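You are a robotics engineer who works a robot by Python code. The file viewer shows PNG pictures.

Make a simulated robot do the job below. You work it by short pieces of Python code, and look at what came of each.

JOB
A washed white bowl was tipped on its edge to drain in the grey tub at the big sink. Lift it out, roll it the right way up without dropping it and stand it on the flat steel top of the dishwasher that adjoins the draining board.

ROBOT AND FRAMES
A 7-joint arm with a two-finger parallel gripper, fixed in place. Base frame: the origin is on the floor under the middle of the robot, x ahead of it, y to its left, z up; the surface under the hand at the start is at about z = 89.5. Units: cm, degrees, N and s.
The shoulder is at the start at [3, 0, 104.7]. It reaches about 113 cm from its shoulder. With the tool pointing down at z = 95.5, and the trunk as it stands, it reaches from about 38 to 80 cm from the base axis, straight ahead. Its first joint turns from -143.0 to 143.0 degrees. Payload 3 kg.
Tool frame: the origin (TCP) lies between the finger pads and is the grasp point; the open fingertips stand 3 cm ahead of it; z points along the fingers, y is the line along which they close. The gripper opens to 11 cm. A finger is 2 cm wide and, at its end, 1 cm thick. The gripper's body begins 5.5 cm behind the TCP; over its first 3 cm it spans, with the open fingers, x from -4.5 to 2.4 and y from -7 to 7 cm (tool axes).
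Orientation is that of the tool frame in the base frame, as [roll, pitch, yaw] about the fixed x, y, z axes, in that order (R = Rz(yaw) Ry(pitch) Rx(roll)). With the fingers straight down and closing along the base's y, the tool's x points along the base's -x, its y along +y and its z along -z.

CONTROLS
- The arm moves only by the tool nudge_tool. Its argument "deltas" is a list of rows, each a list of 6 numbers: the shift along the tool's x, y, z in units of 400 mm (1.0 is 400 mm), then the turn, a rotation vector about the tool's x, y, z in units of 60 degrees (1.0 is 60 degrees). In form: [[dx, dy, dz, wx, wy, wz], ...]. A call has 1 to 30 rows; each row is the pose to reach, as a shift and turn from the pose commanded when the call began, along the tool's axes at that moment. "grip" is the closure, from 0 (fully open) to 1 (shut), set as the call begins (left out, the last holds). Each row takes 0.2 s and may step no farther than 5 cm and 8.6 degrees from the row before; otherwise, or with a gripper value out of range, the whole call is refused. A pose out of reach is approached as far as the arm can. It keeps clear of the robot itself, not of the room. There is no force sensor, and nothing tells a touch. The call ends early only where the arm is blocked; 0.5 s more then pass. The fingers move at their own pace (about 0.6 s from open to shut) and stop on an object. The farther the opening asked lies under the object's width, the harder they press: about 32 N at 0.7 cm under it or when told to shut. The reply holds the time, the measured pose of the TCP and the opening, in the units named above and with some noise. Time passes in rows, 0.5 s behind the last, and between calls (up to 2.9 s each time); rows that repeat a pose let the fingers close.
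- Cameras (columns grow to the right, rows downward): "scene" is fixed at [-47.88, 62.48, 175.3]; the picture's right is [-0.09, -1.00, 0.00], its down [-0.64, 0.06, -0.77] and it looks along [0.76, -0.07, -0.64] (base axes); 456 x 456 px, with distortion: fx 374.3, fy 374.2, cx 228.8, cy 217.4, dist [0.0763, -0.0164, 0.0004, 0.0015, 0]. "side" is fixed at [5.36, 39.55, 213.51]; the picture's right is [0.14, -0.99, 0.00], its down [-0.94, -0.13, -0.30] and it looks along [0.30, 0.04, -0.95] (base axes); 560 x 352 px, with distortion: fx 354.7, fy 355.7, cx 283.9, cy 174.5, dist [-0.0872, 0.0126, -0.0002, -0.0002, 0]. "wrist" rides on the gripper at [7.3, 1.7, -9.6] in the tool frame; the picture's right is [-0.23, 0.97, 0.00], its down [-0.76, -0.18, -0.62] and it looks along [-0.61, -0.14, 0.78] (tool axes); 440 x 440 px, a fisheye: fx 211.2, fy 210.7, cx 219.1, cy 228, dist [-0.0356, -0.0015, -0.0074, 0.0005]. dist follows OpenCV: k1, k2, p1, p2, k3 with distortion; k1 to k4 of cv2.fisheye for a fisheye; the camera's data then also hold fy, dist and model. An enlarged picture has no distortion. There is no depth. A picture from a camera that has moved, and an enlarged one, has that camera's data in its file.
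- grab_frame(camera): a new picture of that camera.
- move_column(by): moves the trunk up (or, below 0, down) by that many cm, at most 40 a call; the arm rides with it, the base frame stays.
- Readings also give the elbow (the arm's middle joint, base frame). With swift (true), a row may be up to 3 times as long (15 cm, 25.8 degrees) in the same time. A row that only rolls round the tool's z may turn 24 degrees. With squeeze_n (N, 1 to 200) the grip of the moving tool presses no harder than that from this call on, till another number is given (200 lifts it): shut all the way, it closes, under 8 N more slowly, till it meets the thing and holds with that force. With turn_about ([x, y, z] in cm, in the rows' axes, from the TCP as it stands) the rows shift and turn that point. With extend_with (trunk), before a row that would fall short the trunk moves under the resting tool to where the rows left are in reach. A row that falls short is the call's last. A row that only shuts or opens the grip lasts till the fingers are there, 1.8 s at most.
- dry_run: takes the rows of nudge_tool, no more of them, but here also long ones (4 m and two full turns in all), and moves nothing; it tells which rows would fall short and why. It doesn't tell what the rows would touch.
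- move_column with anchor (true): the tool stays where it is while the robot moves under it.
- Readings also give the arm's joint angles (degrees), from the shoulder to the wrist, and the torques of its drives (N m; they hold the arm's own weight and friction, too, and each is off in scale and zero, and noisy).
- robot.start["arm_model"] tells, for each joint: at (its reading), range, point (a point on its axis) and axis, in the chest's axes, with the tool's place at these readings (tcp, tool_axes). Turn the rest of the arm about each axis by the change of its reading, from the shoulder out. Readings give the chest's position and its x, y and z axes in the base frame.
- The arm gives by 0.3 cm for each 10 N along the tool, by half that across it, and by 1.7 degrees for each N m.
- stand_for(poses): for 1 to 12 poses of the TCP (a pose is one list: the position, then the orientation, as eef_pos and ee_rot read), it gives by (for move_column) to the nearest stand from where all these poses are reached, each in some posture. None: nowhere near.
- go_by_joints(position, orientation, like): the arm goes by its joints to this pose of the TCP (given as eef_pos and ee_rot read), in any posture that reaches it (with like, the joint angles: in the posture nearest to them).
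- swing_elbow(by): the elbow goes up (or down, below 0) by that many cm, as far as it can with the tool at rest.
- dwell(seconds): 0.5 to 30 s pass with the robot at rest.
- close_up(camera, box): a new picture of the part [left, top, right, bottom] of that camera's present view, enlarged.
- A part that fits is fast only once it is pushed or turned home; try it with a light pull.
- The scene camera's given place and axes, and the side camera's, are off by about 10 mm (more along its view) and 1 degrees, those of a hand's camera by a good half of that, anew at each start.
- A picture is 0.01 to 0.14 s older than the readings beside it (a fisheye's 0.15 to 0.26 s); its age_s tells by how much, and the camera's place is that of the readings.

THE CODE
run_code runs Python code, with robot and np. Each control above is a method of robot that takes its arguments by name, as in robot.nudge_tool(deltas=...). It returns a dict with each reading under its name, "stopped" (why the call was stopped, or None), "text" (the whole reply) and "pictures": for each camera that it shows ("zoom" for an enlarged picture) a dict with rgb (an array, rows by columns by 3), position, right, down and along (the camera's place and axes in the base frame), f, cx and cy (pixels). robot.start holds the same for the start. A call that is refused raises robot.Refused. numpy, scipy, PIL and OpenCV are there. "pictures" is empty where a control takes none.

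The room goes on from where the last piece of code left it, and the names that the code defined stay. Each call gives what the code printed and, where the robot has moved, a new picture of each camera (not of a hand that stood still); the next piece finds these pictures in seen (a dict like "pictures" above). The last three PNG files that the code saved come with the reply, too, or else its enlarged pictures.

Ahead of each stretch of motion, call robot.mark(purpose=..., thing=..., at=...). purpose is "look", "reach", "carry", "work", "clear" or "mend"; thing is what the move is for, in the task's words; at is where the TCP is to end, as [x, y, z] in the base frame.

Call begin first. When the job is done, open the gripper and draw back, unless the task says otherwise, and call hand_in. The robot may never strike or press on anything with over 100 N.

Request:
begin()

```text
The code runs in /workdir/runs/start0.
time: 0.0
eef_pos: [58.88, 7.35, 126.56]
ee_rot: [-179.9, 0.0, -180.0]
opening: 11.01
joint angles: [-12.2, 10.1, 3.3, 14.9, -5.6, 30.0, 8.9]
joint torques: [-0.2, -22.55, -3.42, -4.43, -0.08, -0.39, 0.15]
elbow: [35.51, 3.61, 155.89]
trunk travel left (down, up): [-42.5, 6.5]
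chest position: [0.07, 0.16, 112.99]
chest axes: [[1.0, 0.0002, -0.0006], [-0.0002, 1.0, 0.0], [0.0006, 0.0, 1.0]]
at 0 s; pictures: scene, wrist, side
```

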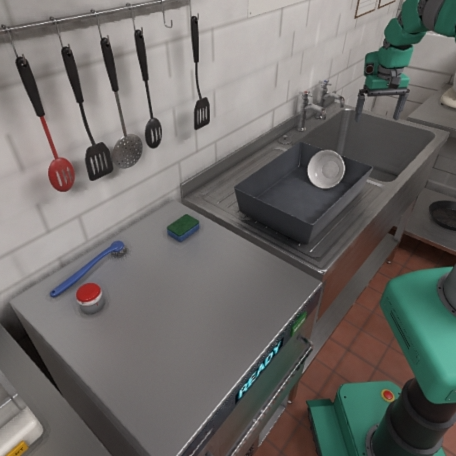

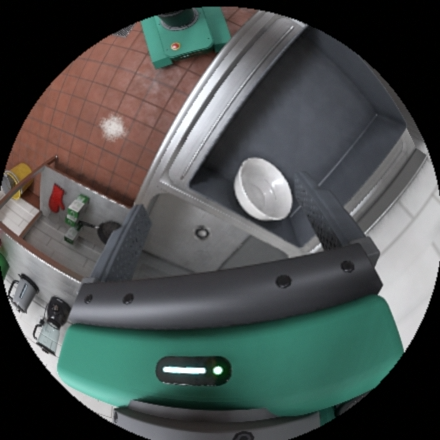

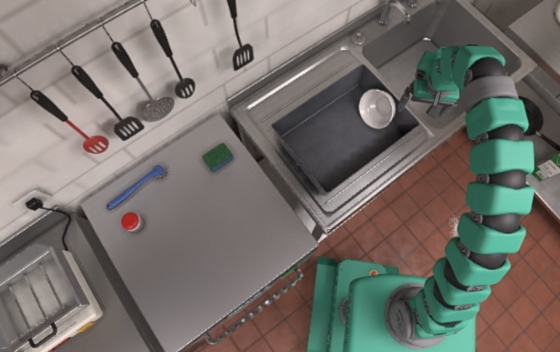

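```python
import json
print(robot.start.keys())
print(robot.start['arm_model'])
for k,p in robot.start['pictures'].items():
    print(k,{a:(b if a!='rgb' else b.shape) for a,b in p.items()})
z1=robot.close_up(camera='scene',box=[288,130,364,206])
z2=robot.close_up(camera='side',box=[346,78,406,138])
z3=robot.close_up(camera='wrist',box=[220,145,308,233])
for z in (z1,z2,z3):
    print(z['text'])
    print({k:{a:(b if a!='rgb' else b.shape) for a,b in p.items()} for k,p in z['pictures'].items()})
```

```text
dict_keys(['stopped', 'text', 'time', 'eef_pos', 'ee_rot', 'opening', 'joint angles', 'joint torques', 'elbow', 'trunk travel left (down, up)', 'chest position', 'chest axes', 'pictures', 'arm_model'])
{'at': [-12.24, 10.07, 3.27, 14.93, -5.65, 29.96, 8.93], 'range': [[-141.0, 141.0], [-24.0, 37.0], [-36.0, 36.0], [-17.0, 37.0], [-164.0, 164.0], [-39.0, 39.0], [-172.0, 172.0]], 'point': [[2.94, 0.0, -8.35], [6.58, 0.79, 14.0], [13.73, 1.92, 26.43], [35.67, 3.71, 43.05], [42.78, 4.83, 43.04], [58.73, 7.35, 33.2], [58.73, 7.35, 27.2]], 'axis': [[0.0006, 0.0, -1.0], [-0.6362, 2.9318, -0.0004], [1.6897, 0.3666, -1.0053], [-0.6189, 3.9322, 0.3936], [0.9878, 0.1556, -0.001], [-0.4667, 2.9635, 0.0], [0.0009, 0.0001, -1.0]], 'slides': [False, False, False, False, False, False, False], 'tcp': [58.75, 7.35, 13.7], 'tool_axes': [[-1.0, -0.0003, -0.0009], [-0.0003, 1.0, 0.0001], [0.0009, 0.0001, -1.0]]}
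scene {'position': array([-47.88,  62.48, 175.3 ]), 'right': array([-0.0945, -0.9955,  0.    ]), 'down': array([-0.6377,  0.0605, -0.7679]), 'along': array([ 0.7645, -0.0726, -0.6405]), 'f': 374.3, 'cx': 228.8, 'cy': 217.4, 'fy': 374.2, 'dist': array([ 0.0763, -0.0164,  0.0004,  0.0015,  0.    ]), 'model': 'radial', 'age_s': 0.119, 'rgb': (456, 456, 3)}
wrist {'position': array([ 51.59,   9.11, 135.99]), 'right': array([2.259e-01, 9.742e-01, 5.000e-04]), 'down': array([ 0.7612, -0.1769,  0.624 ]), 'along': array([ 0.6079, -0.1406, -0.7814]), 'f': 211.2, 'cx': 219.1, 'cy': 228.0, 'fy': 210.7, 'dist': array([-0.0356, -0.0015, -0.0074,  0.0005]), 'model': 'fisheye', 'age_s': 0.203, 'rgb': (440, 440, 3)}
side {'position': array([  5.36,  39.55, 213.51]), 'right': array([ 0.1381, -0.9904,  0.    ]), 'down': array([-0.9436, -0.1316, -0.3038]), 'along': array([ 0.3009,  0.042 , -0.9527]), 'f': 354.7, 'cx': 283.9, 'cy': 174.5, 'fy': 355.7, 'dist': array([-0.0872,  0.0126, -0.0002, -0.0002,  0.    ]), 'model': 'radial', 'age_s': 0.123, 'rgb': (352, 560, 3)}
6.03 times; it has an f, cx and cy of its own
{'zoom': {'position': array([-47.88,  62.48, 175.3 ]), 'right': array([-0.0945, -0.9955,  0.    ]), 'down': array([-0.6377,  0.0605, -0.7679]), 'along': array([ 0.7645, -0.0726, -0.6405]), 'f': 2257.4, 'cx': -352.5, 'cy': 524.1, 'age_s': 0.119, 'rgb': (456, 456, 3)}}
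5.71 times; it has an f, cx and cy of its own
{'zoom': {'position': array([  5.36,  39.55, 213.51]), 'right': array([ 0.1381, -0.9904,  0.    ]), 'down': array([-0.9436, -0.1316, -0.3038]), 'along': array([ 0.3009,  0.042 , -0.9527]), 'f': 2023.9, 'cx': -252.1, 'cy': 558.3, 'age_s': 0.123, 'rgb': (350, 560, 3)}}
4.36 times; it has an f, cx and cy of its own
{'zoom': {'position': array([ 51.59,   9.11, 135.99]), 'right': array([2.259e-01, 9.742e-01, 5.000e-04]), 'down': array([ 0.7612, -0.1769,  0.624 ]), 'along': array([ 0.6079, -0.1406, -0.7814]), 'f': 920.6, 'cx': -4.4, 'cy': 415.8, 'age_s': 0.203, 'rgb': (440, 440, 3)}}
at 0 s; pictures: 002_zoom.png, 003_zoom.png, 004_zoom.png
```

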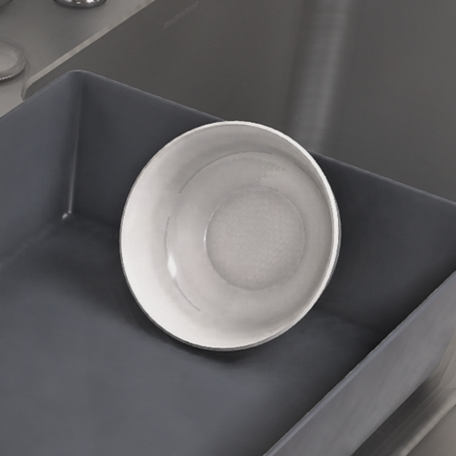

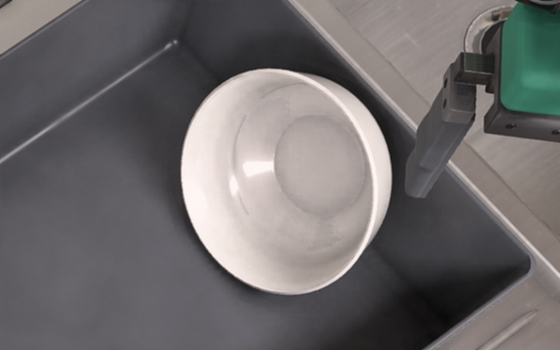

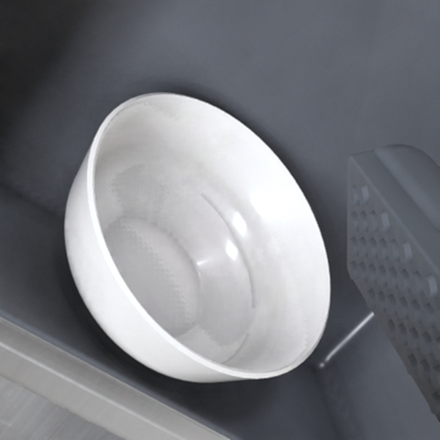

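```python
Z={'scene':z1['pictures']['zoom'],'side':z2['pictures']['zoom'],'wrist':z3['pictures']['zoom']}
a1=robot.close_up(camera='scene',box=[222,100,392,270])['pictures']['zoom']
a2=robot.close_up(camera='side',box=[220,40,460,240])['pictures']['zoom']
a3=robot.close_up(camera='wrist',box=[170,10,430,270])['pictures']['zoom']
from PIL import Image
import os
print(os.listdir('.'))
for n,a in (('a1',a1),('a2',a2),('a3',a3)):
    im=Image.fromarray(a['rgb']); im=im.resize((im.width*2,im.height*2),Image.BICUBIC); im.save(n+'.png')
    print(a['f'],a['cx'],a['cy'])
```

```text
['now.json', '.link', '.new', '.mark', '.shown', 'printed.txt', 'pics']
1009.4 20.5 314.4
603.1 180.0 236.0
102.6 219.8 219.8
at 0 s; pictures: a1.png, a2.png, a3.png
```

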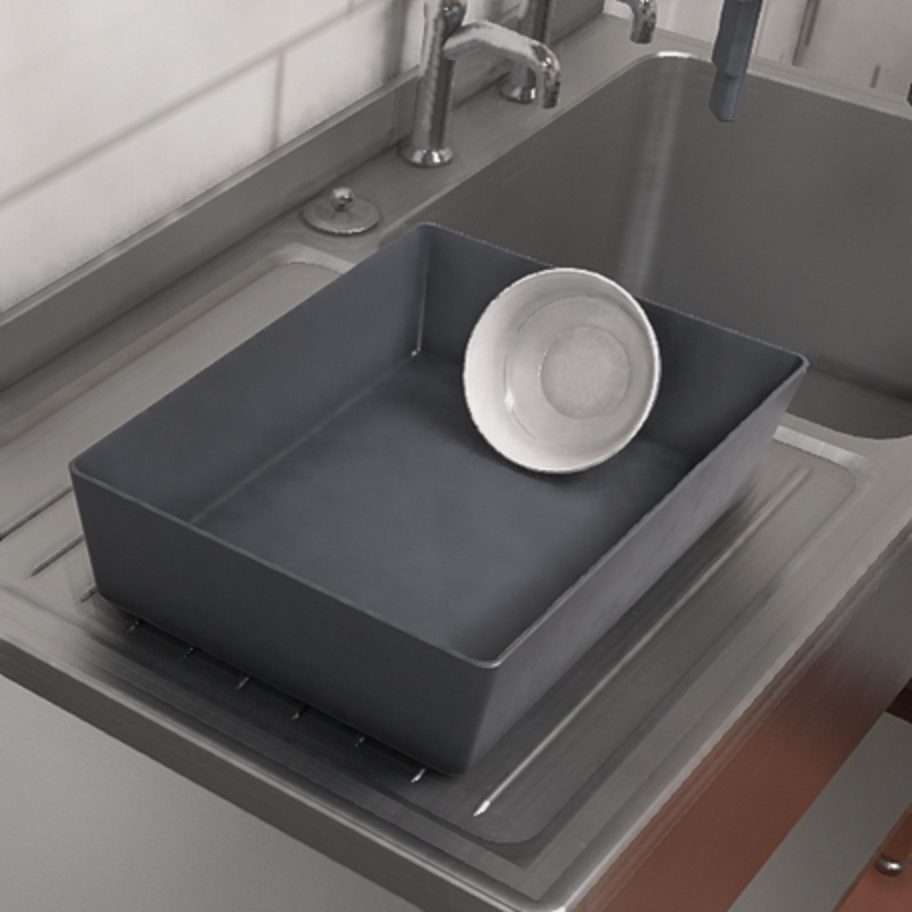

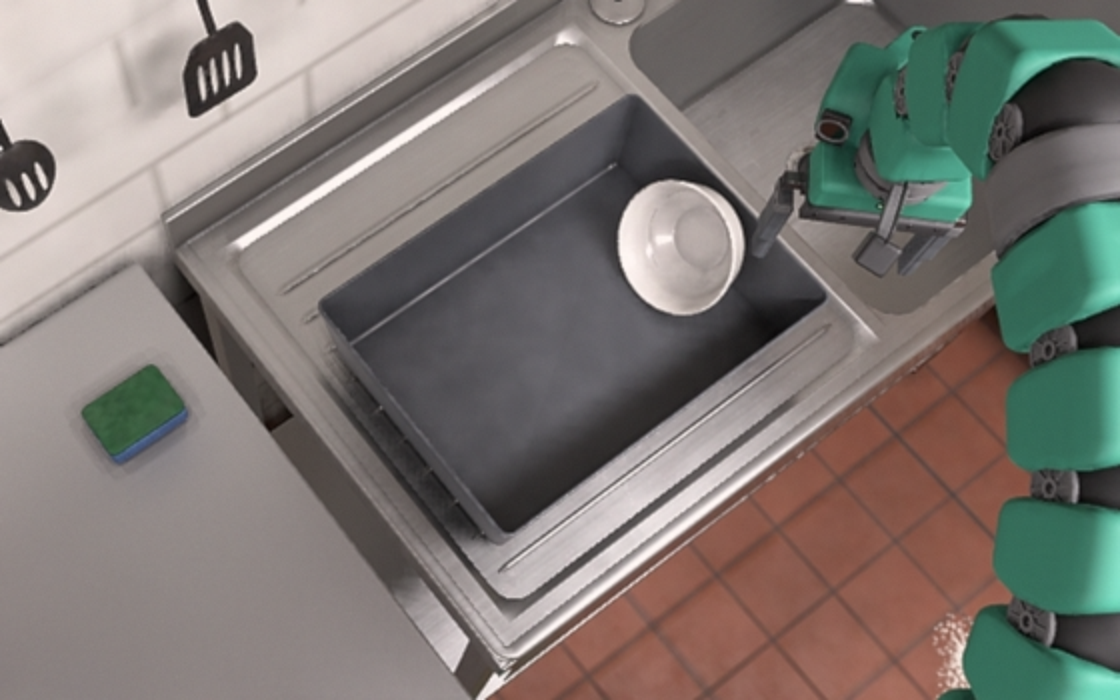

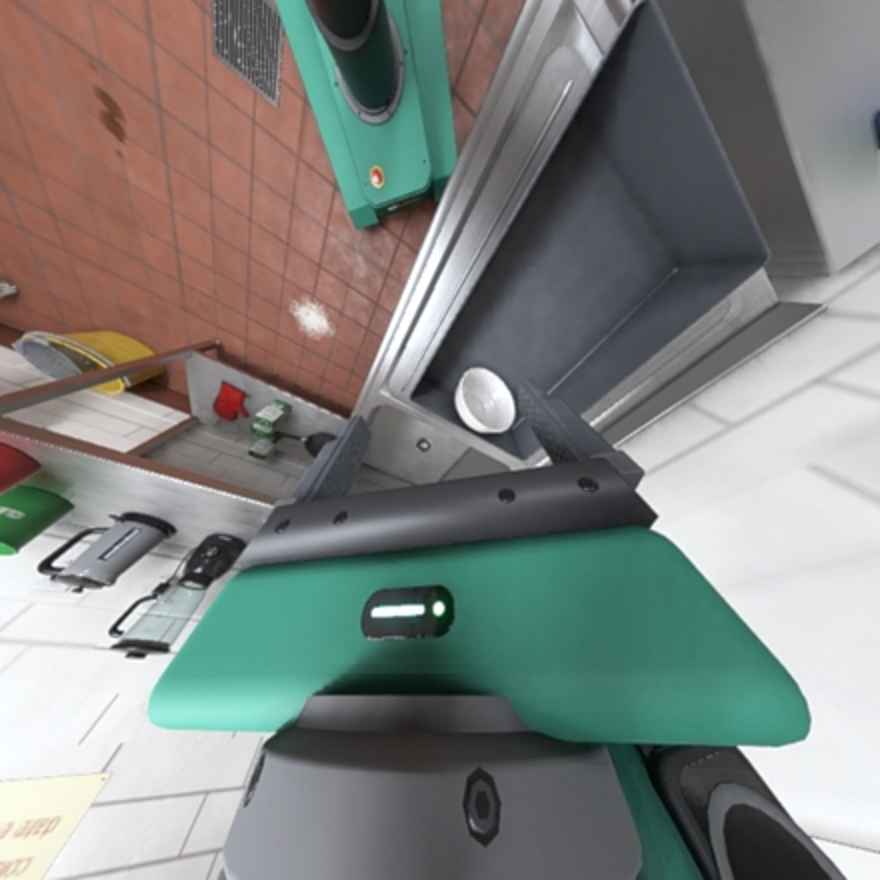

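```python
import cv2
from scipy.optimize import least_squares
from scipy.spatial.transform import Rotation as Rot
np.set_printoptions(precision=2,suppress=True,linewidth=150)
def axes(c): return np.array([c['right'],c['down'],c['along']])
def ray(c,uv):
    uv=np.atleast_2d(np.array(uv,float))
    f=c['f'];fy=c.get('fy',f)
    K=np.array([[f,0,c['cx']],[0,fy,c['cy']],[0,0,1]])
    if c.get('dist') is not None and c.get('model')=='fisheye':
        xy=cv2.fisheye.undistortPoints(uv.reshape(-1,1,2),K,np.array(c['dist'])).reshape(-1,2)
    elif c.get('dist') is not None:
        xy=cv2.undistortPoints(uv.reshape(-1,1,2),K,np.array(c['dist'])).reshape(-1,2)
    else:
        xy=(uv-[c['cx'],c['cy']])/[f,fy]
    d=np.c_[xy,np.ones(len(xy))]@axes(c)
    return d/np.linalg.norm(d,axis=1,keepdims=True)
def proj(c,P):
    P=np.atleast_2d(np.array(P,float))
    q=(P-c['position'])@axes(c).T
    f=c['f'];fy=c.get('fy',f)
    K=np.array([[f,0,c['cx']],[0,fy,c['cy']],[0,0,1]])
    if c.get('dist') is not None and c.get('model')=='fisheye':
        r=np.linalg.norm(q[:,:2],axis=1);th=np.arctan2(r,q[:,2]);k=c['dist']
        td=th*(1+k[0]*th**2+k[1]*th**4+k[2]*th**6+k[3]*th**8)
        return q[:,:2]/r[:,None]*td[:,None]*[f,fy]+[c['cx'],c['cy']]
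    if c.get('dist') is not None:
        return cv2.projectPoints(q.reshape(-1,1,3),np.zeros(3),np.zeros(3),K,np.array(c['dist']))[0].reshape(-1,2)
    return q[:,:2]/q[:,2:]*[f,fy]+[c['cx'],c['cy']]
def tri(obs):
    A=np.zeros((3,3));b=np.zeros(3);L=[]
    for c,uv in obs:
        d=ray(c,uv)[0];M=np.eye(3)-np.outer(d,d);A+=M;b+=M@c['position'];L.append((M,c['position']))
    p=np.linalg.solve(A,b)
    return p,np.array([np.linalg.norm(M@(p-o)) for M,o in L])
def onz(c,uv,z):
    d=ray(c,uv);return c['position']+d*((z-c['position'][2])/d[:,2:3])
h=lambda u,v:((u-.5)/2,(v-.5)/2)
tubobs={'backleft':[(a1,h(71,466)),(a2,h(320,304)),(a3,h(768,260))],
'frontleft':[(a1,h(493,666)),(a2,h(503,540))],
'frontright':[(a1,h(807,362)),(a2,h(828,294)),(a3,h(410,397))],
'backright':[(a1,h(424,223)),(a2,h(635,93))],
'floor backright':[(a1,h(416,353)),(a2,h(614,166))],
'plug':[(a1,h(342,197)),(a2,h(619,4))],
}
for k,o in tubobs.items(): print(k,*tri(o))
for n,c in Z.items():
    im=Image.fromarray(c['rgb']); im=im.resize((im.width*2,im.height*2),Image.BICUBIC); im.save('z_'+n+'.png')
```

```text
backleft [59.08 50.97 99.93] [0.71 0.39 0.77]
frontleft [ 35.92  29.42 100.58] [0.58 0.58]
frontright [67.91 -1.54 98.83] [1.06 0.34 0.84]
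backright [88.87 20.23 99.48] [0.47 0.47]
floor backright [85.77 20.38 89.66] [0.43 0.43]
plug [106.16  22.11  92.69] [0.21 0.21]
at 0 s; pictures: z_scene.png, z_side.png, z_wrist.png
```

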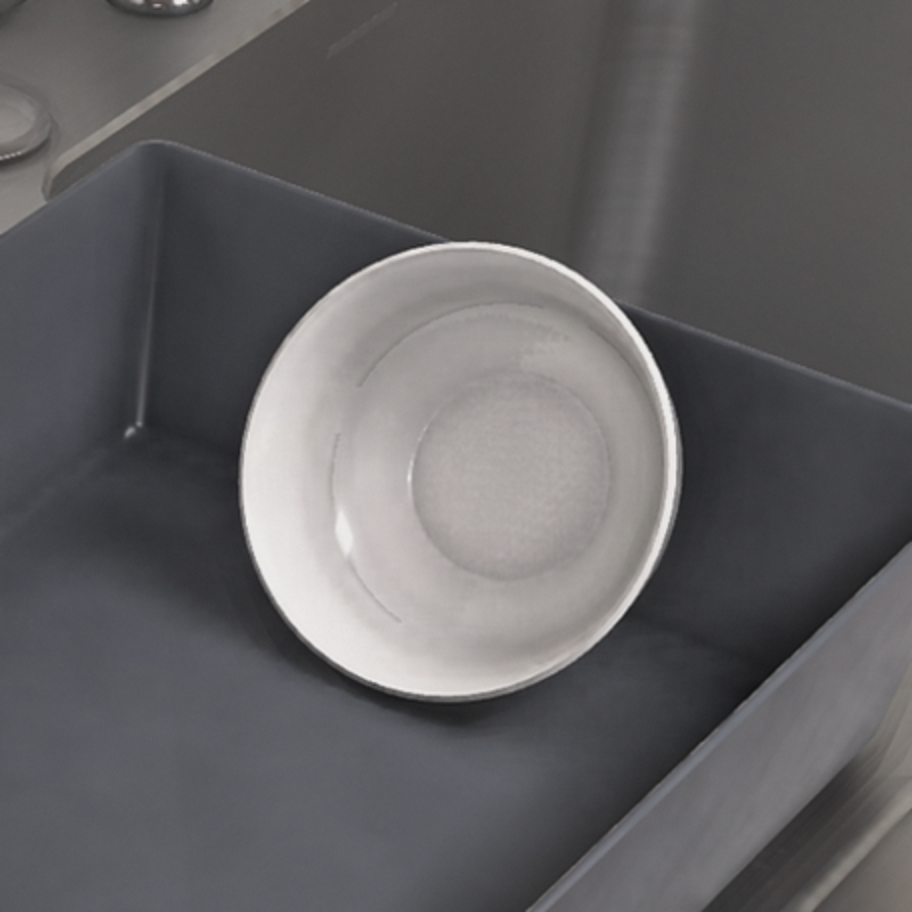

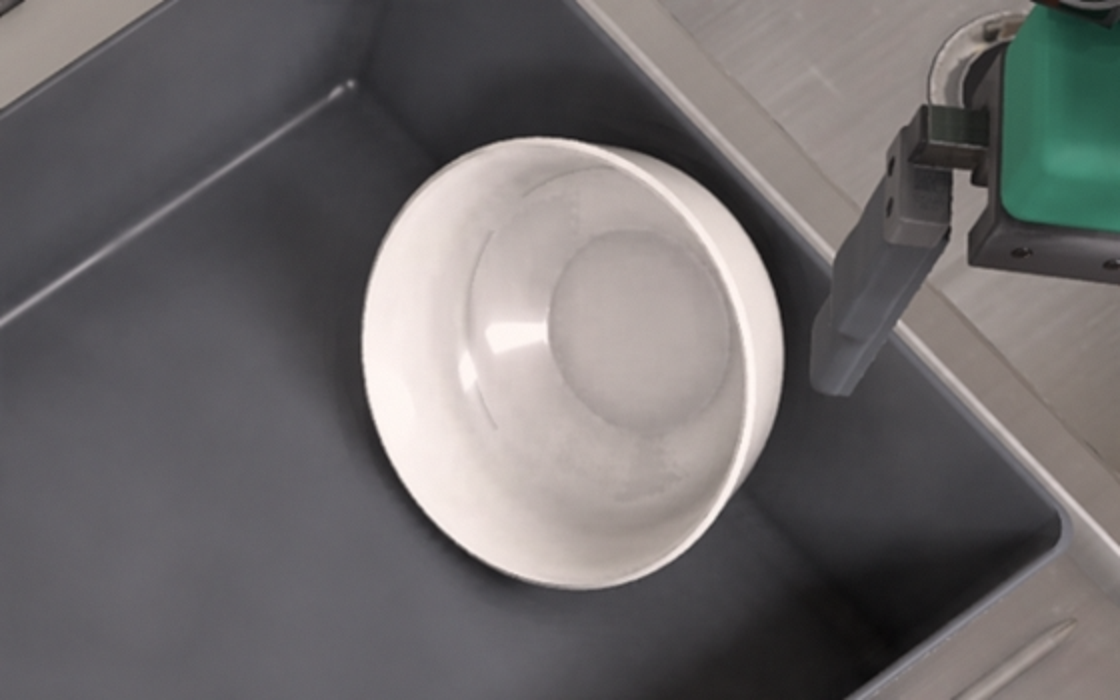

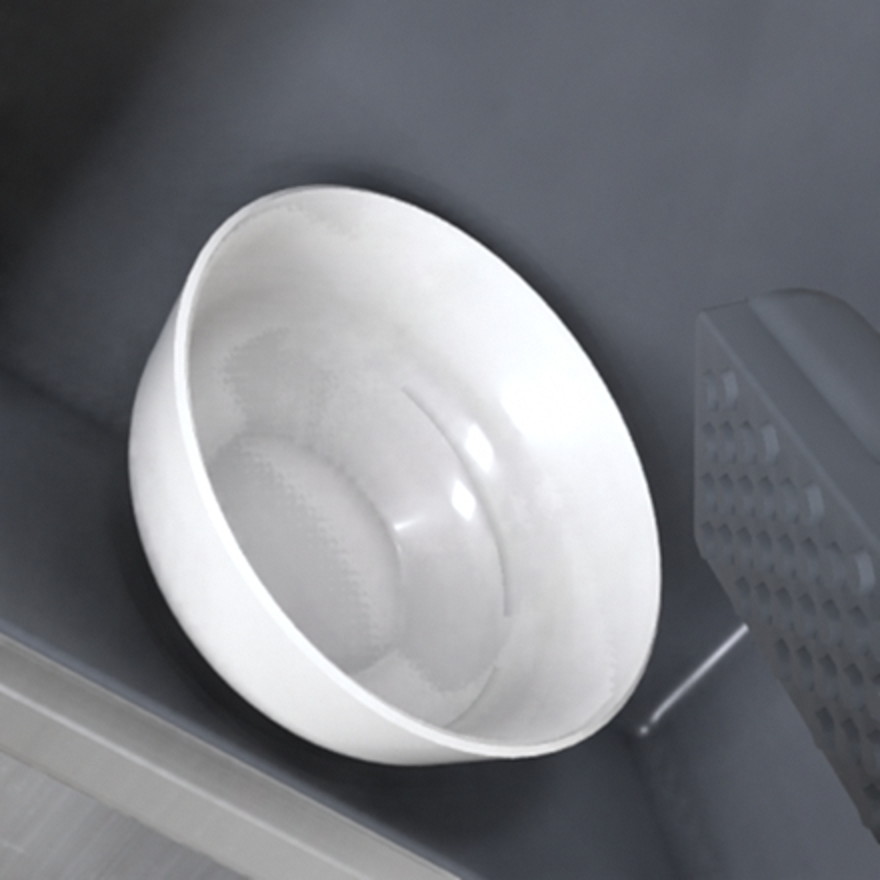

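```python
rimpts={'scene':[(470,241),(400,255),(340,286),(290,337),(255,400),(240,480),(250,560),(290,627),(350,675),(440,699),(520,683),(590,640),(645,573),(676,490),(672,420),(640,340),(590,283),(530,251)],
'side':[(535,137),(470,153),(410,200),(375,265),(362,345),(375,420),(420,503),(490,567),(580,589),(650,573),(710,526),(745,460),(755,385),(745,310),(715,243),(660,182),(600,148)],
'wrist':[(325,184),(260,197),(210,238),(182,295),(174,360),(185,440),(215,525),(265,610),(330,680),(410,730),(510,758),(580,742),(635,690),(661,590),(645,480),(600,375),(530,285),(440,218),(380,192)]}
rimpts={k:(np.array(v)-.5)/2 for k,v in rimpts.items()}
def nvec(t,a): 
    t=np.radians(t);a=np.radians(a);return np.array([np.sin(t)*np.cos(a),np.sin(t)*np.sin(a),np.cos(t)])
def circ_res(c,uv,C,n,r):
    d=ray(c,uv);s=((C-c['position'])@n)/(d@n);P=c['position']+d*s[:,None]
    return np.linalg.norm(P-C,axis=1)-r
def res(x):
    return np.concatenate([circ_res(Z[k],rimpts[k],x[:3],nvec(x[3],x[4]),x[5]) for k in Z])
s=least_squares(res,[70,15,96,55,135,7]);print(s.x,np.std(s.fun))
def res2(x):
    off=np.r_[x[6:],0,0,0].reshape(3,3)
    return np.r_[np.concatenate([circ_res(Z[k],rimpts[k],x[:3]+off[i],nvec(x[3],x[4]),x[5]) for i,k in enumerate(Z)])/0.04,x[6:]/2]
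s2=least_squares(res2,np.r_[s.x,np.zeros(6)]);print(s2.x,np.std(s2.fun))
b1=robot.close_up(camera='scene',box=[0,170,330,456])['pictures']['zoom']
b2=robot.close_up(camera='side',box=[60,100,340,352])['pictures']['zoom']
b3=robot.close_up(camera='scene',box=[345,50,421,126])['pictures']['zoom']
for n,a in (('b1',b1),('b2',b2),('b3',b3)):
    im=Image.fromarray(a['rgb']); im=im.resize((im.width*2,im.height*2),Image.BICUBIC); im.save(n+'.png')
```

```text
[ 72.71  14.2   96.27  63.47 136.82   7.28] 0.63216005134855
[ 73.2   14.62  97.5   62.7  133.68   7.24  -2.11  -0.64  -0.71  -1.98   0.24   0.63] 1.1080804298752482
at 0 s; pictures: b1.png, b2.png, b3.png
```

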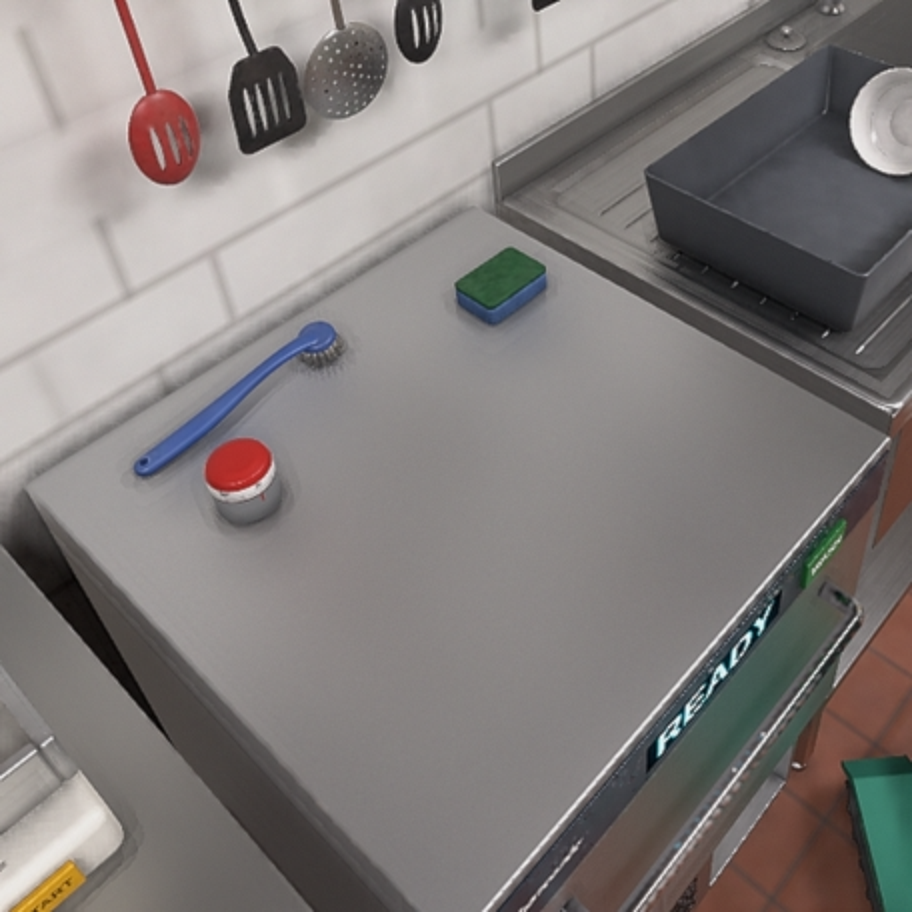

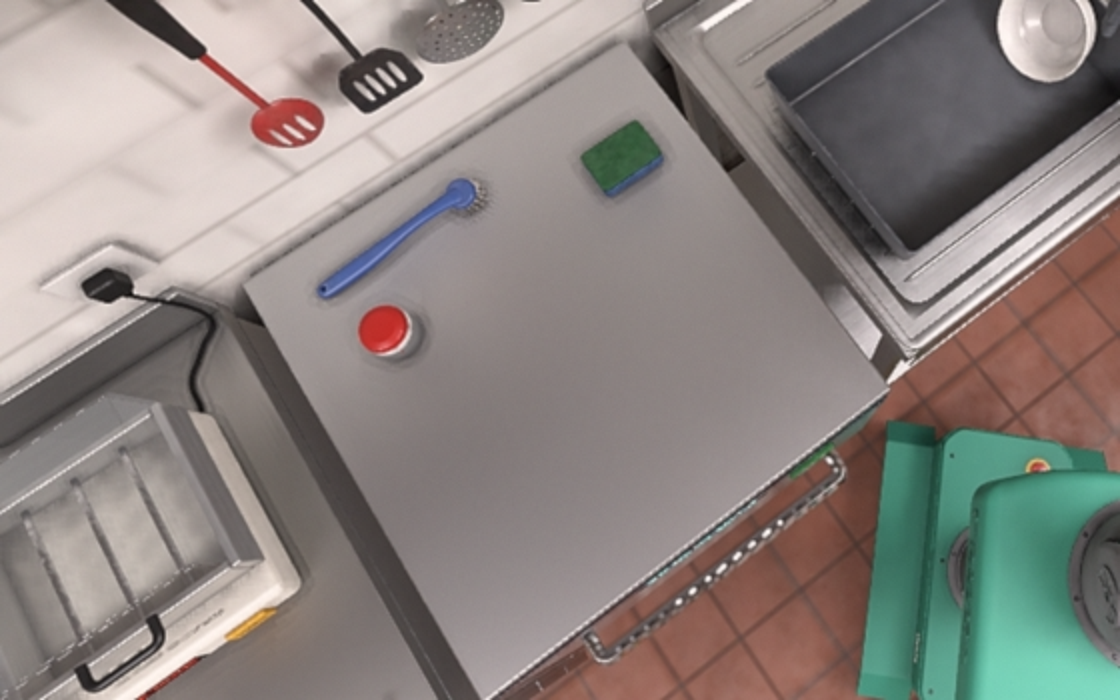

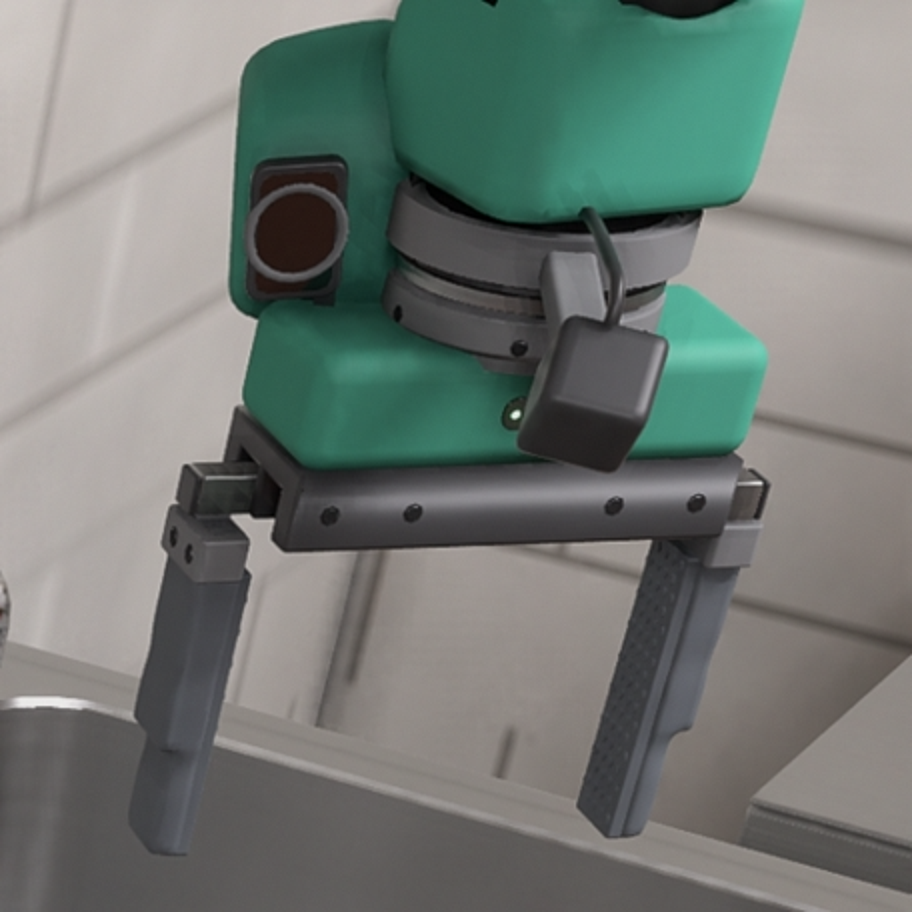

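```python
S0=robot.start
tcp0=np.array(S0['eef_pos']);R0=Rot.from_euler('xyz',S0['ee_rot'],degrees=True).as_matrix()
T=lambda p:tcp0+R0@np.array(p)
print('scene',proj(b3,[T([1,6.5,3]),T([1,5.5,3]),T([-1,6.5,3]),T([-1,-5.5,3]),T([1,-5.5,3]),T([1,-6.5,3])])*2+.5)
print('side',proj(Z['side'],[T([1,6.5,3]),T([1,5.5,3]),T([-1,6.5,3])])*2+.5)
print('wrist',proj(Z['wrist'],[T([1,5.5,3]),T([-1,5.5,3]),T([1,6.5,3])])*2+.5)
dw={'br':[(b1,h(474,206)),(b2,h(625,42))],'fr':[(b1,h(887,438)),(b2,h(887,388))],'bl':[(b1,h(26,486)),(b2,h(245,285))],
'red':[(b1,h(240,463)),(b2,h(383,329))],'hole':[(b1,h(143,464)),(b2,h(323,290))],'sp':[(b1,h(501,277)),(b2,h(622,156))]}
for k,o in dw.items(): print(k,*tri(o))
c1=robot.close_up(camera='wrist',box=[270,150,390,270])['pictures']['zoom']
c2=robot.close_up(camera='wrist',box=[70,180,190,300])['pictures']['zoom']
c3=robot.close_up(camera='side',box=[385,40,485,130])['pictures']['zoom']
for n,a in (('c1',c1),('c2',c2),('c3',c3)):
    im=Image.fromarray(a['rgb']); im=im.resize((im.width*2,im.height*2),Image.BICUBIC); im.save(n+'.png')
```

```text
scene [[110.65 812.  ]
 [148.46 810.32]
 [ 84.18 778.31]
 [529.35 758.78]
 [561.37 791.97]
 [598.64 790.31]]
side [[814.73 357.56]
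 [855.24 362.52]
 [817.94 286.48]]
wrist [[706.33 318.01]
 [703.74 558.84]
 [853.33 287.01]]
br [64.79 72.76 91.38] [0.34 0.34]
fr [20.75 29.76 91.53] [0.41 0.41]
bl [ 22.53 115.64  91.78] [0.29 0.29]
red [18.65 93.15 97.5 ] [0.41 0.41]
hole [ 23.06 104.3   93.23] [0.4 0.4]
sp [46.33 68.97 94.59] [0.33 0.33]
at 0 s; pictures: c1.png, c2.png, c3.png
```

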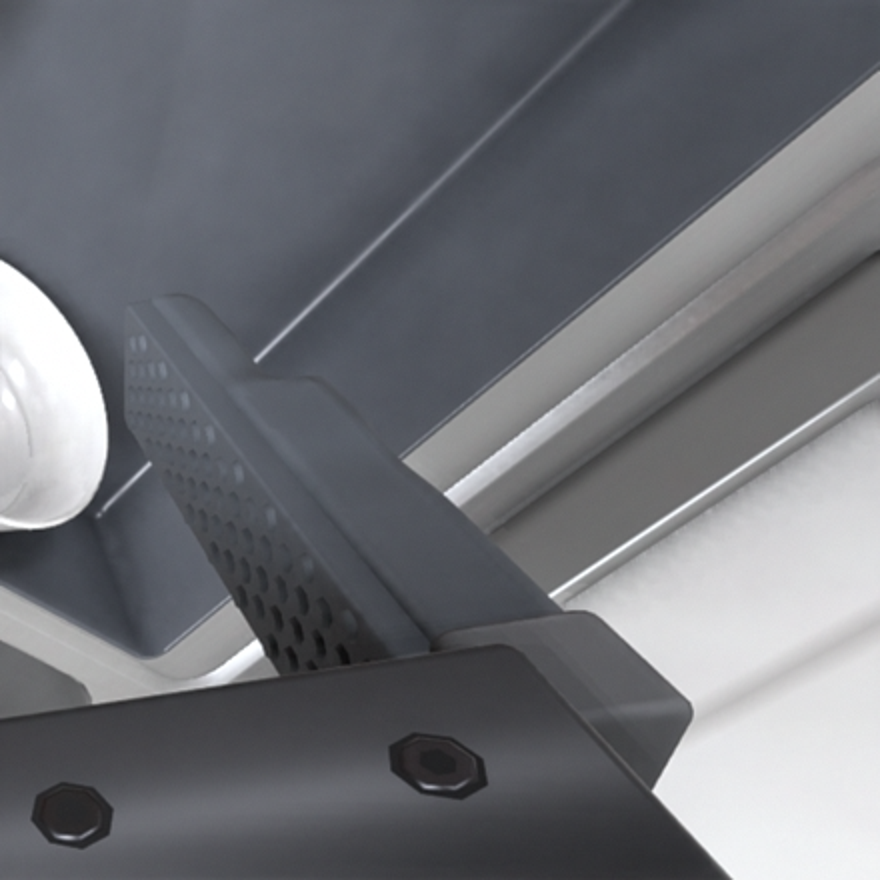

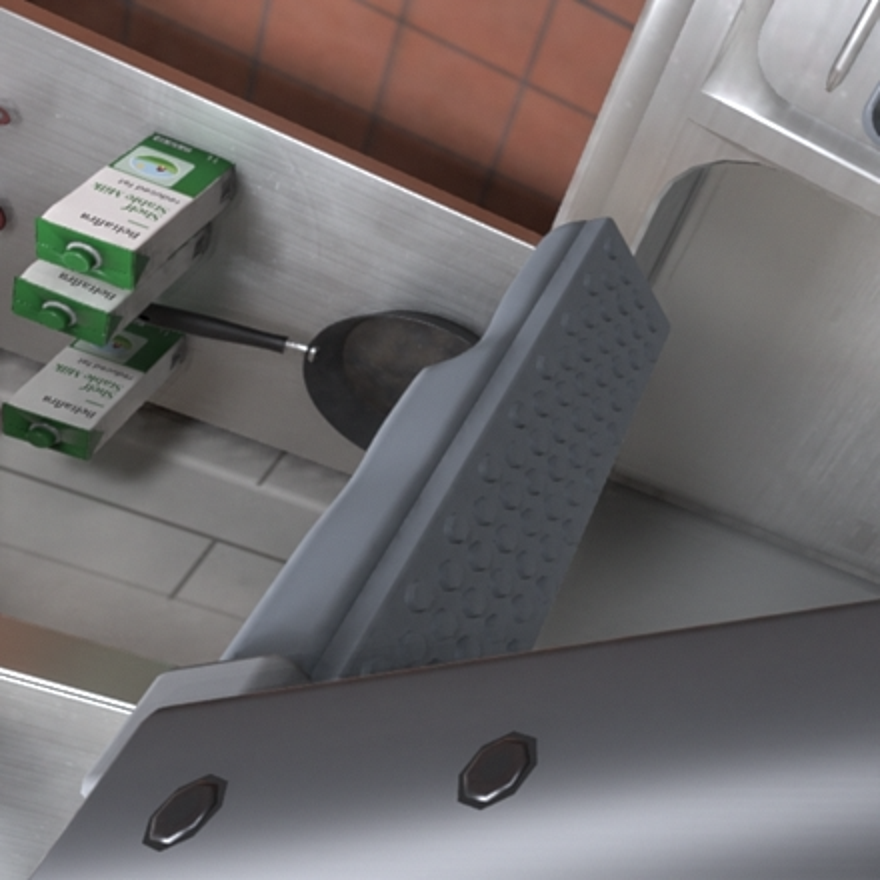

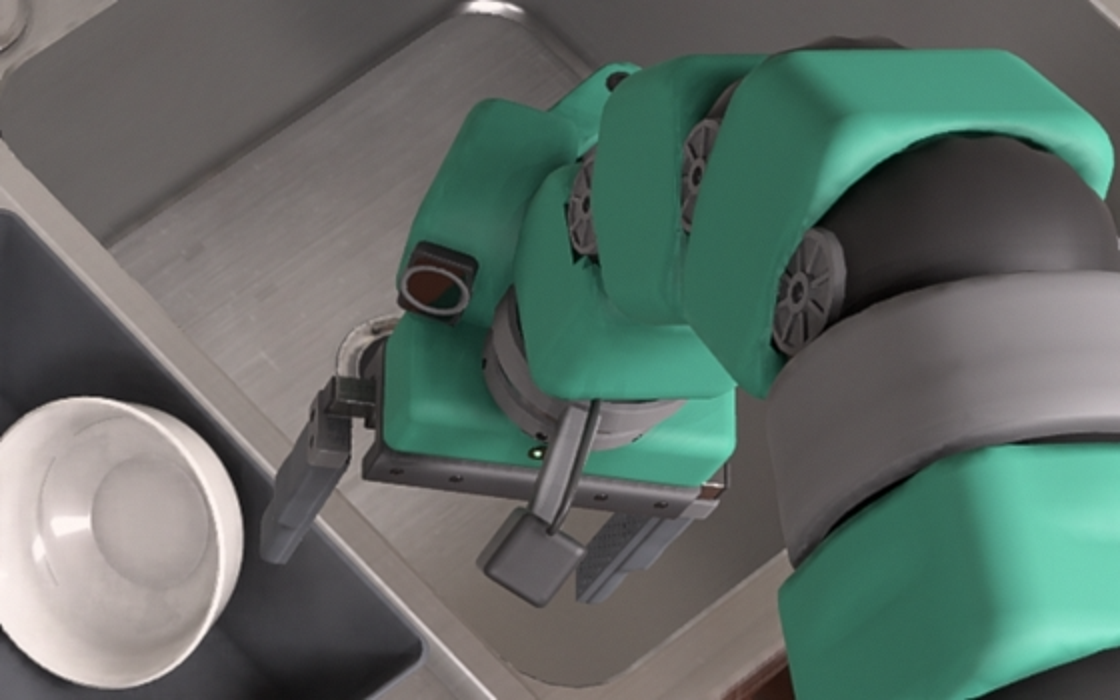

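```python
camname={}
for c in (a1,b1,b3,Z['scene']): camname[id(c)]='scene'
for c in (a2,b2,c3,Z['side']): camname[id(c)]='side'
for c in (a3,c1,c2,Z['wrist']): camname[id(c)]='wrist'
idx={'scene':0,'side':1,'wrist':2}
def adj(c,name,X):
    p=X[6*idx[name]:6*idx[name]+6];A=axes(c);d=dict(c)
    d['position']=c['position']+p[:3]@A
    Rm=Rot.from_rotvec(np.radians(p[3:])).as_matrix()
    B=Rm.T@A
    d['right'],d['down'],d['along']=B
    return d
free={'bl':[(a1,h(71,466),1),(a2,h(320,304),1),(a3,h(768,260),1)],
'fl':[(a1,h(493,666),1),(a2,h(503,540),1)],
'fr':[(a1,h(807,362),1),(a2,h(828,294),1),(a3,h(410,397),1)],
'br':[(a1,h(424,223),1),(a2,h(635,93),1),(c1,h(152,658),2)],
'fbr':[(Z['scene'],h(132,431),2),(Z['side'],h(345,88),2),(Z['wrist'],h(643,731),2)],
'plug':[(a1,h(342,197),1),(a2,h(619,4),1)],
'rib1':[(a1,h(479,813),1),(a2,h(500,573),1),(a3,h(571,81),1)],
'rib2':[(a1,h(808,468),1.5),(a2,h(830,326),1),(c2,h(829,90),2)],
'rib3':[(a1,h(31,573),1),(a2,h(304,323),1)],
}
for k,o in dw.items(): free['dw'+k]=[(c,uv,1) for c,uv in o]
known=[(b3,h(152,853),[1,6.5,3],3),(b3,h(187,855),[1,5.5,3],1.5),(b3,h(577,805),[-1,-5.5,3],1.5),(b3,h(608,837),[1,-5.5,3],1.5),
(Z['side'],h(848,396),[1,5.5,3],1.5),(c3,h(578,600),[1,-5.5,3],1.5),
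(c1,h(125,307),[1,5.5,3],2),(c1,h(125,420),[-1,5.5,3],2),(c2,h(609,217),[1,-5.5,3],2),(c2,h(671,325),[-1,-5.5,3],2)]
scr=[[(b3,h(330,515)),(c3,h(396,470)),(c1,h(437,765))],[(b3,h(412,513)),(c3,h(456,478)),(c1,h(72,815))],[(b3,h(613,505)),(c3,h(601,497)),(c2,h(497,770))],[(b3,h(696,503)),(c3,h(661,505)),(c2,h(185,812))]]
names=list(free)
P0=np.array([tri([(c,uv) for c,uv,w in free[k]])[0] for k in names])
def ba(x,verbose=False):
    X=x[:18];circ=x[18:24];sc=x[24:28];P=x[28:].reshape(-1,3);Pd=dict(zip(names,P))
    r=[X/np.array([.7,.7,1.2,.7,.7,.7]*2+[.35,.35,.5,.4,.4,.4])]
    A=lambda c:adj(c,camname[id(c)],X)
    for k in names:
        for c,uv,w in free[k]:
            e=(proj(A(c),Pd[k])[0]-uv)/w;r.append(e)
            if verbose: print(k,camname[id(c)],e)
    for c,uv,p,w in known:
        e=(proj(A(c),T(p))[0]-uv)/w;r.append(e)
        if verbose: print(p,camname[id(c)],e)
    for o,y in zip(scr,(sc[2],sc[3],-sc[3],-sc[2])):
        for c,uv in o:
            e=(proj(A(c),T([sc[0],y,sc[1]]))[0]-uv)/(2 if camname[id(c)]=='wrist' else 1);r.append(e)
            if verbose: print('scr',camname[id(c)],e)
    for k in Z: r.append(circ_res(A(Z[k]),rimpts[k],circ[:3],nvec(circ[3],circ[4]),circ[5])/0.06)
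    zs=np.array([Pd[k][2] for k in('bl','fl','fr','br')]);r.append((zs-zs.mean())/.15)
    zs=np.array([Pd[k][2] for k in('dwbr','dwfr','dwbl')]);r.append((zs-zs.mean())/.15)
    zs=np.array([Pd[k][2] for k in('rib1','rib2','rib3')]);r.append((zs-zs.mean())/.15)
    return np.concatenate(r)
x0=np.r_[np.zeros(18),s2.x[:6],2.4,-6.5,5.5,3,P0.ravel()]
sb=least_squares(ba,x0,loss='soft_l1');ba(sb.x,True)
X=sb.x[:18];print(X.reshape(3,6));print('circ',sb.x[18:24],'scr',sb.x[24:28])
Pd=dict(zip(names,sb.x[28:].reshape(-1,3)))
for k in names: print(k,Pd[k])
cov=np.linalg.inv(sb.jac.T@sb.jac);print(np.sqrt(np.diag(cov))[:24])
```

```text
bl scene [ 0.32 -0.44]
bl side [-0.49  0.26]
bl wrist [0.13 0.05]
fl scene [-0.55  0.4 ]
fl side [ 1.64 -0.11]
fr scene [-0.89 -0.36]
fr side [0.59 2.2 ]
fr wrist [-0.56  0.58]
br scene [-0.03  0.24]
br side [-0.29  0.3 ]
br wrist [-0.2   0.66]
fbr scene [0.09 0.24]
fbr side [ 0.39 -0.88]
fbr wrist [ 0.22 -0.57]
plug scene [0.89 0.18]
plug side [-1.6 -0.5]
rib1 scene [-0.02 -0.09]
rib1 side [-0.03  0.02]
rib1 wrist [-0.09 -0.07]
rib2 scene [ 0.15 -0.42]
rib2 side [-0.02 -0.45]
rib2 wrist [-0.02 -0.52]
rib3 scene [-0.14  0.48]
rib3 side [ 0.34 -0.43]
dwbr scene [0.33 0.22]
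dwbr side [-0.33 -0.23]
dwfr scene [-0.04 -0.01]
dwfr side [0.04 0.02]
dwbl scene [0.21 0.01]
dwbl side [-0.31 -0.01]
dwred scene [-0.07 -0.03]
dwred side [0.09 0.04]
dwhole scene [-0.13 -0.05]
dwhole side [0.17 0.06]
dwsp scene [0.38 0.12]
dwsp side [-0.42 -0.18]
[1, 6.5, 3] scene [-0.18  0.37]
[1, 5.5, 3] scene [ 0.72 -0.41]
[-1, -5.5, 3] scene [-1.05 -0.17]
[1, -5.5, 3] scene [-0.52  0.27]
[1, 5.5, 3] side [ 0.16 -0.02]
[1, -5.5, 3] side [-0.67  0.53]
[1, 5.5, 3] wrist [-0.12 -0.96]
[-1, 5.5, 3] wrist [-0.23  0.89]
[1, -5.5, 3] wrist [-0.28 -0.53]
[-1, -5.5, 3] wrist [0.   1.68]
scr scene [-0.05  0.05]
scr side [-0.08  0.34]
scr wrist [-0.04 -0.05]
scr scene [ 0.4  -0.33]
scr side [-0.24  0.11]
scr wrist [ 0.08 -0.17]
scr scene [0.29 0.35]
scr side [ 0.1  -0.19]
scr wrist [0.16 0.04]
scr scene [-0.13 -0.01]
scr side [ 0.15 -0.4 ]
scr wrist [-0.    0.16]
[[-0.02  0.18  1.25  0.64 -0.22 -0.38]
 [ 0.51  0.23  0.82  0.56 -0.01 -0.35]
 [ 0.06  0.29 -0.15  0.68 -0.16 -0.19]]
circ [ 72.86  14.61  97.5   62.43 133.62   7.25] scr [ 2.23 -6.24  4.55  2.5 ]
bl [ 59.29  50.97 100.76]
fl [ 37.25  29.36 100.88]
fr [ 67.53  -0.71 100.81]
br [ 89.28  20.89 100.84]
fbr [86.71 20.91 90.85]
plug [106.41  22.95  94.38]
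rib1 [36.71 28.67 89.88]
rib2 [70.3  -4.76 89.86]
rib3 [62.12 53.37 89.94]
dwbr [65.61 72.75 92.01]
dwfr [22.11 29.76 92.01]
dwbl [ 23.25 115.03  92.  ]
dwred [19.52 92.69 97.64]
dwhole [ 23.86 103.77  93.43]
dwsp [47.21 68.87 95.11]
[0.44 0.45 0.63 0.22 0.19 0.17 0.35 0.46 0.5  0.25 0.16 0.2  0.04 0.07 0.07 0.26 0.16 0.16 0.19 0.1  0.21 0.28 0.32 0.04]
at 0 s; pictures: none, as the robot has not moved
```

```python
ZA={k:adj(Z[k],k,X) for k in Z}
C=sb.x[18:21].copy();n=nvec(*sb.x[21:23]);Rr=sb.x[23]
base={'scene':[(411,480),(430,420),(470,380),(520,372),(575,395),(608,460),(598,520),(560,565),(505,579),(450,560),(420,520)],
'side':[(549,325),(560,275),(590,243),(635,230),(690,248),(728,310),(722,380),(690,418),(645,429),(595,412),(560,370)],
'wrist':[(245,437),(290,445),(340,475),(380,520),(400,570),(397,625),(372,665)]}
crease={'scene':[(360,385),(400,342),(450,313),(500,304),(338,435),(333,490),(345,560),(398,620)],'side':[(490,232),(470,290),(467,340),(478,390),(496,428),(525,195),(570,172)],'wrist':[(405,388),(440,425),(480,490),(503,560),(508,612),(480,695),(450,724)]}
for nm,D in(('base',base),('crease',crease)):
    f=lambda x:np.concatenate([circ_res(ZA[k],(np.array(D[k])-.5)/2,C-n*x[0],n,x[1]) for k in D])
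    q=least_squares(f,[5,4]);print(nm,q.x,np.std(q.fun))
sil={'wrist':[(172,310),(160,335),(135,400),(129,460),(140,540),(180,625),(240,695),(320,748),(400,765),(450,762)],'side':[(620,148),(650,157),(710,193),(755,250),(780,320),(783,370),(768,430)]}
import matplotlib
matplotlib.use('Agg')
import matplotlib.pyplot as plt
plt.figure(figsize=(9,9))
for k in sil:
    for uv in sil[k]:
        d=ray(ZA[k],(np.array(uv)-.5)/2)[0];o=ZA[k]['position']
        t=np.linspace(20,170,3000);P=o+t[:,None]*d-C;dep=P@n;rad=np.linalg.norm(P-dep[:,None]*n,axis=1)
        plt.plot(rad,dep,lw=.7)
plt.xlim(0,9);plt.ylim(-8,1);plt.grid();plt.savefig('prof.png')
```

```text
base [5.11 3.35] 0.07879071068078916
crease [3.56 5.59] 0.04203986132178334
Traceback (most recent call last):
  File "code7", line 11, in <module>
    import matplotlib
ModuleNotFoundError: No module named 'matplotlib'
at 0 s; pictures: none, as the robot has not moved
```

```python
deps=np.arange(0,6.6,.5);best=np.full(len(deps),99.)
for k in sil:
    for uv in sil[k]:
        d=ray(ZA[k],(np.array(uv)-.5)/2)[0];o=ZA[k]['position']
        rr=[]
        for dp in deps:
            s_=((C-n*dp-o)@n)/(d@n);rr.append(np.linalg.norm(o+s_*d-(C-n*dp)))
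        best=np.minimum(best,rr);print(k,uv,np.array(rr))
print(np.c_[deps,best])
print(robot.start['text'])
print([a for a in dir(robot) if not a.startswith('_')])
```

```text
wrist (172, 310) [7.43 7.19 6.99 6.83 6.72 6.65 6.63 6.66 6.74 6.86 7.03 7.24 7.49 7.77]
wrist (160, 335) [7.64 7.35 7.09 6.87 6.69 6.55 6.45 6.4  6.39 6.44 6.53 6.67 6.85 7.06]
wrist (135, 400) [8.35 7.97 7.61 7.27 6.95 6.66 6.4  6.16 5.97 5.81 5.7  5.64 5.62 5.65]
wrist (129, 460) [8.84 8.42 8.   7.6  7.21 6.83 6.47 6.13 5.81 5.51 5.25 5.02 4.84 4.69]
wrist (140, 540) [9.32 8.86 8.41 7.96 7.51 7.07 6.63 6.2  5.78 5.36 4.96 4.57 4.19 3.85]
wrist (180, 625) [9.48 9.01 8.55 8.08 7.61 7.14 6.67 6.2  5.74 5.27 4.8  4.33 3.87 3.4 ]
wrist (240, 695) [9.34 8.88 8.42 7.97 7.51 7.06 6.62 6.17 5.74 5.3  4.88 4.47 4.07 3.69]
wrist (320, 748) [8.89 8.47 8.06 7.65 7.26 6.89 6.52 6.18 5.86 5.57 5.3  5.07 4.88 4.74]
wrist (400, 765) [8.12 7.77 7.44 7.13 6.85 6.6  6.38 6.2  6.07 5.97 5.93 5.93 5.97 6.07]
wrist (450, 762) [7.58 7.29 7.04 6.83 6.65 6.52 6.43 6.4  6.4  6.46 6.57 6.72 6.91 7.14]
side (620, 148) [7.5  7.29 7.09 6.91 6.73 6.57 6.42 6.28 6.16 6.06 5.98 5.91 5.86 5.83]
side (650, 157) [7.71 7.47 7.23 7.01 6.79 6.58 6.38 6.2  6.02 5.86 5.72 5.59 5.48 5.39]
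side (710, 193) [8.12 7.82 7.53 7.24 6.96 6.68 6.4  6.12 5.86 5.6  5.34 5.1  4.86 4.63]
side (755, 250) [8.31 7.99 7.67 7.35 7.04 6.72 6.4  6.09 5.77 5.45 5.14 4.82 4.51 4.2 ]
side (780, 320) [8.31 7.99 7.68 7.36 7.04 6.73 6.42 6.1  5.79 5.48 5.17 4.86 4.55 4.25]
side (783, 370) [8.17 7.87 7.57 7.28 6.98 6.69 6.4  6.12 5.84 5.57 5.3  5.03 4.78 4.53]
side (768, 430) [7.78 7.51 7.26 7.01 6.76 6.53 6.3  6.08 5.87 5.68 5.5  5.33 5.17 5.04]
[[0.   7.43]
 [0.5  7.19]
 [1.   6.99]
 [1.5  6.83]
 [2.   6.65]
 [2.5  6.52]
 [3.   6.3 ]
 [3.5  6.08]
 [4.   5.74]
 [4.5  5.27]
 [5.   4.8 ]
 [5.5  4.33]
 [6.   3.87]
 [6.5  3.4 ]]
time: 0.0
eef_pos: [58.88, 7.35, 126.56]
ee_rot: [-179.9, 0.0, -180.0]
opening: 11.01
joint angles: [-12.2, 10.1, 3.3, 14.9, -5.6, 30.0, 8.9]
joint torques: [-0.2, -22.55, -3.42, -4.43, -0.08, -0.39, 0.15]
elbow: [35.51, 3.61, 155.89]
trunk travel left (down, up): [-42.5, 6.5]
chest position: [0.07, 0.16, 112.99]
chest axes: [[1.0, 0.0002, -0.0006], [-0.0002, 1.0, 0.0], [0.0006, 0.0, 1.0]]
['Refused', 'start']
at 0 s; pictures: none, as the robot has not moved
```

```python
from scipy.spatial.transform import Slerp
up=np.array([0,0,1.])
def grasp_pose(C,n,slope=18,ins=2.7,rm=7.1):
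    u=up-n*(up@n);u/=np.linalg.norm(u)
    s=np.radians(slope)
    z=-n*np.cos(s)-u*np.sin(s)
    y=-u*np.cos(s)+n*np.sin(s)
    x=np.cross(y,z)
    return C+u*rm-z*(3-ins),np.c_[x,y,z]
G,RG=grasp_pose(C,n)
eul=lambda R:Rot.from_matrix(R).as_euler('xyz',degrees=True)
print(G,RG,eul(RG))
def rows_from(p0,R0_,poses):
    return [list(map(float,np.r_[R0_.T@(p-p0)/40,Rot.from_matrix(R0_.T@R).as_rotvec(degrees=True)/60])) for p,R in poses]
def upright(n):
    ax=np.cross(n,up);return Rot.from_rotvec(ax/np.linalg.norm(ax)*np.arccos(n@up)).as_matrix()
Rz=lambda a:Rot.from_euler('z',a,degrees=True).as_matrix()
for yaw in (0,25,50):
    Q=Rz(yaw)@upright(n);RP=Q@RG
    Cp=np.array([24,58,92+5.65]);Pp=Cp+Q@(G-C)
    poses=[(G-7*RG[:,2],RG),(G,RG),(G+[-1,1,15],RG),(Pp+[0,0,16],RP),(Pp,RP),(Pp-10*RP[:,2],RP)]
    print(yaw,Pp,eul(RP))
    r=robot.dry_run(deltas=rows_from(tcp0,R0,poses));print(r['text'])
    print(robot.stand_for(poses=[list(map(float,np.r_[p,eul(R)])) for p,R in poses])['text'])
```

```text
[ 74.98  12.38 104.  ] [[-0.72 -0.49  0.48]
 [-0.69  0.52 -0.51]
 [-0.   -0.7  -0.71]] [-135.57    0.   -136.38]
0 [28.96 52.79 97.94] [ 162.      0.   -136.38]
every row is in reach
by: 0.0
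25 [30.7  55.38 97.94] [ 162.      0.   -111.38]
every row is in reach
by: 0.0
50 [31.18 58.45 97.94] [162.     0.   -86.38]
every row is in reach
by: 0.0
at 0 s; pictures: scene, wrist, side
```

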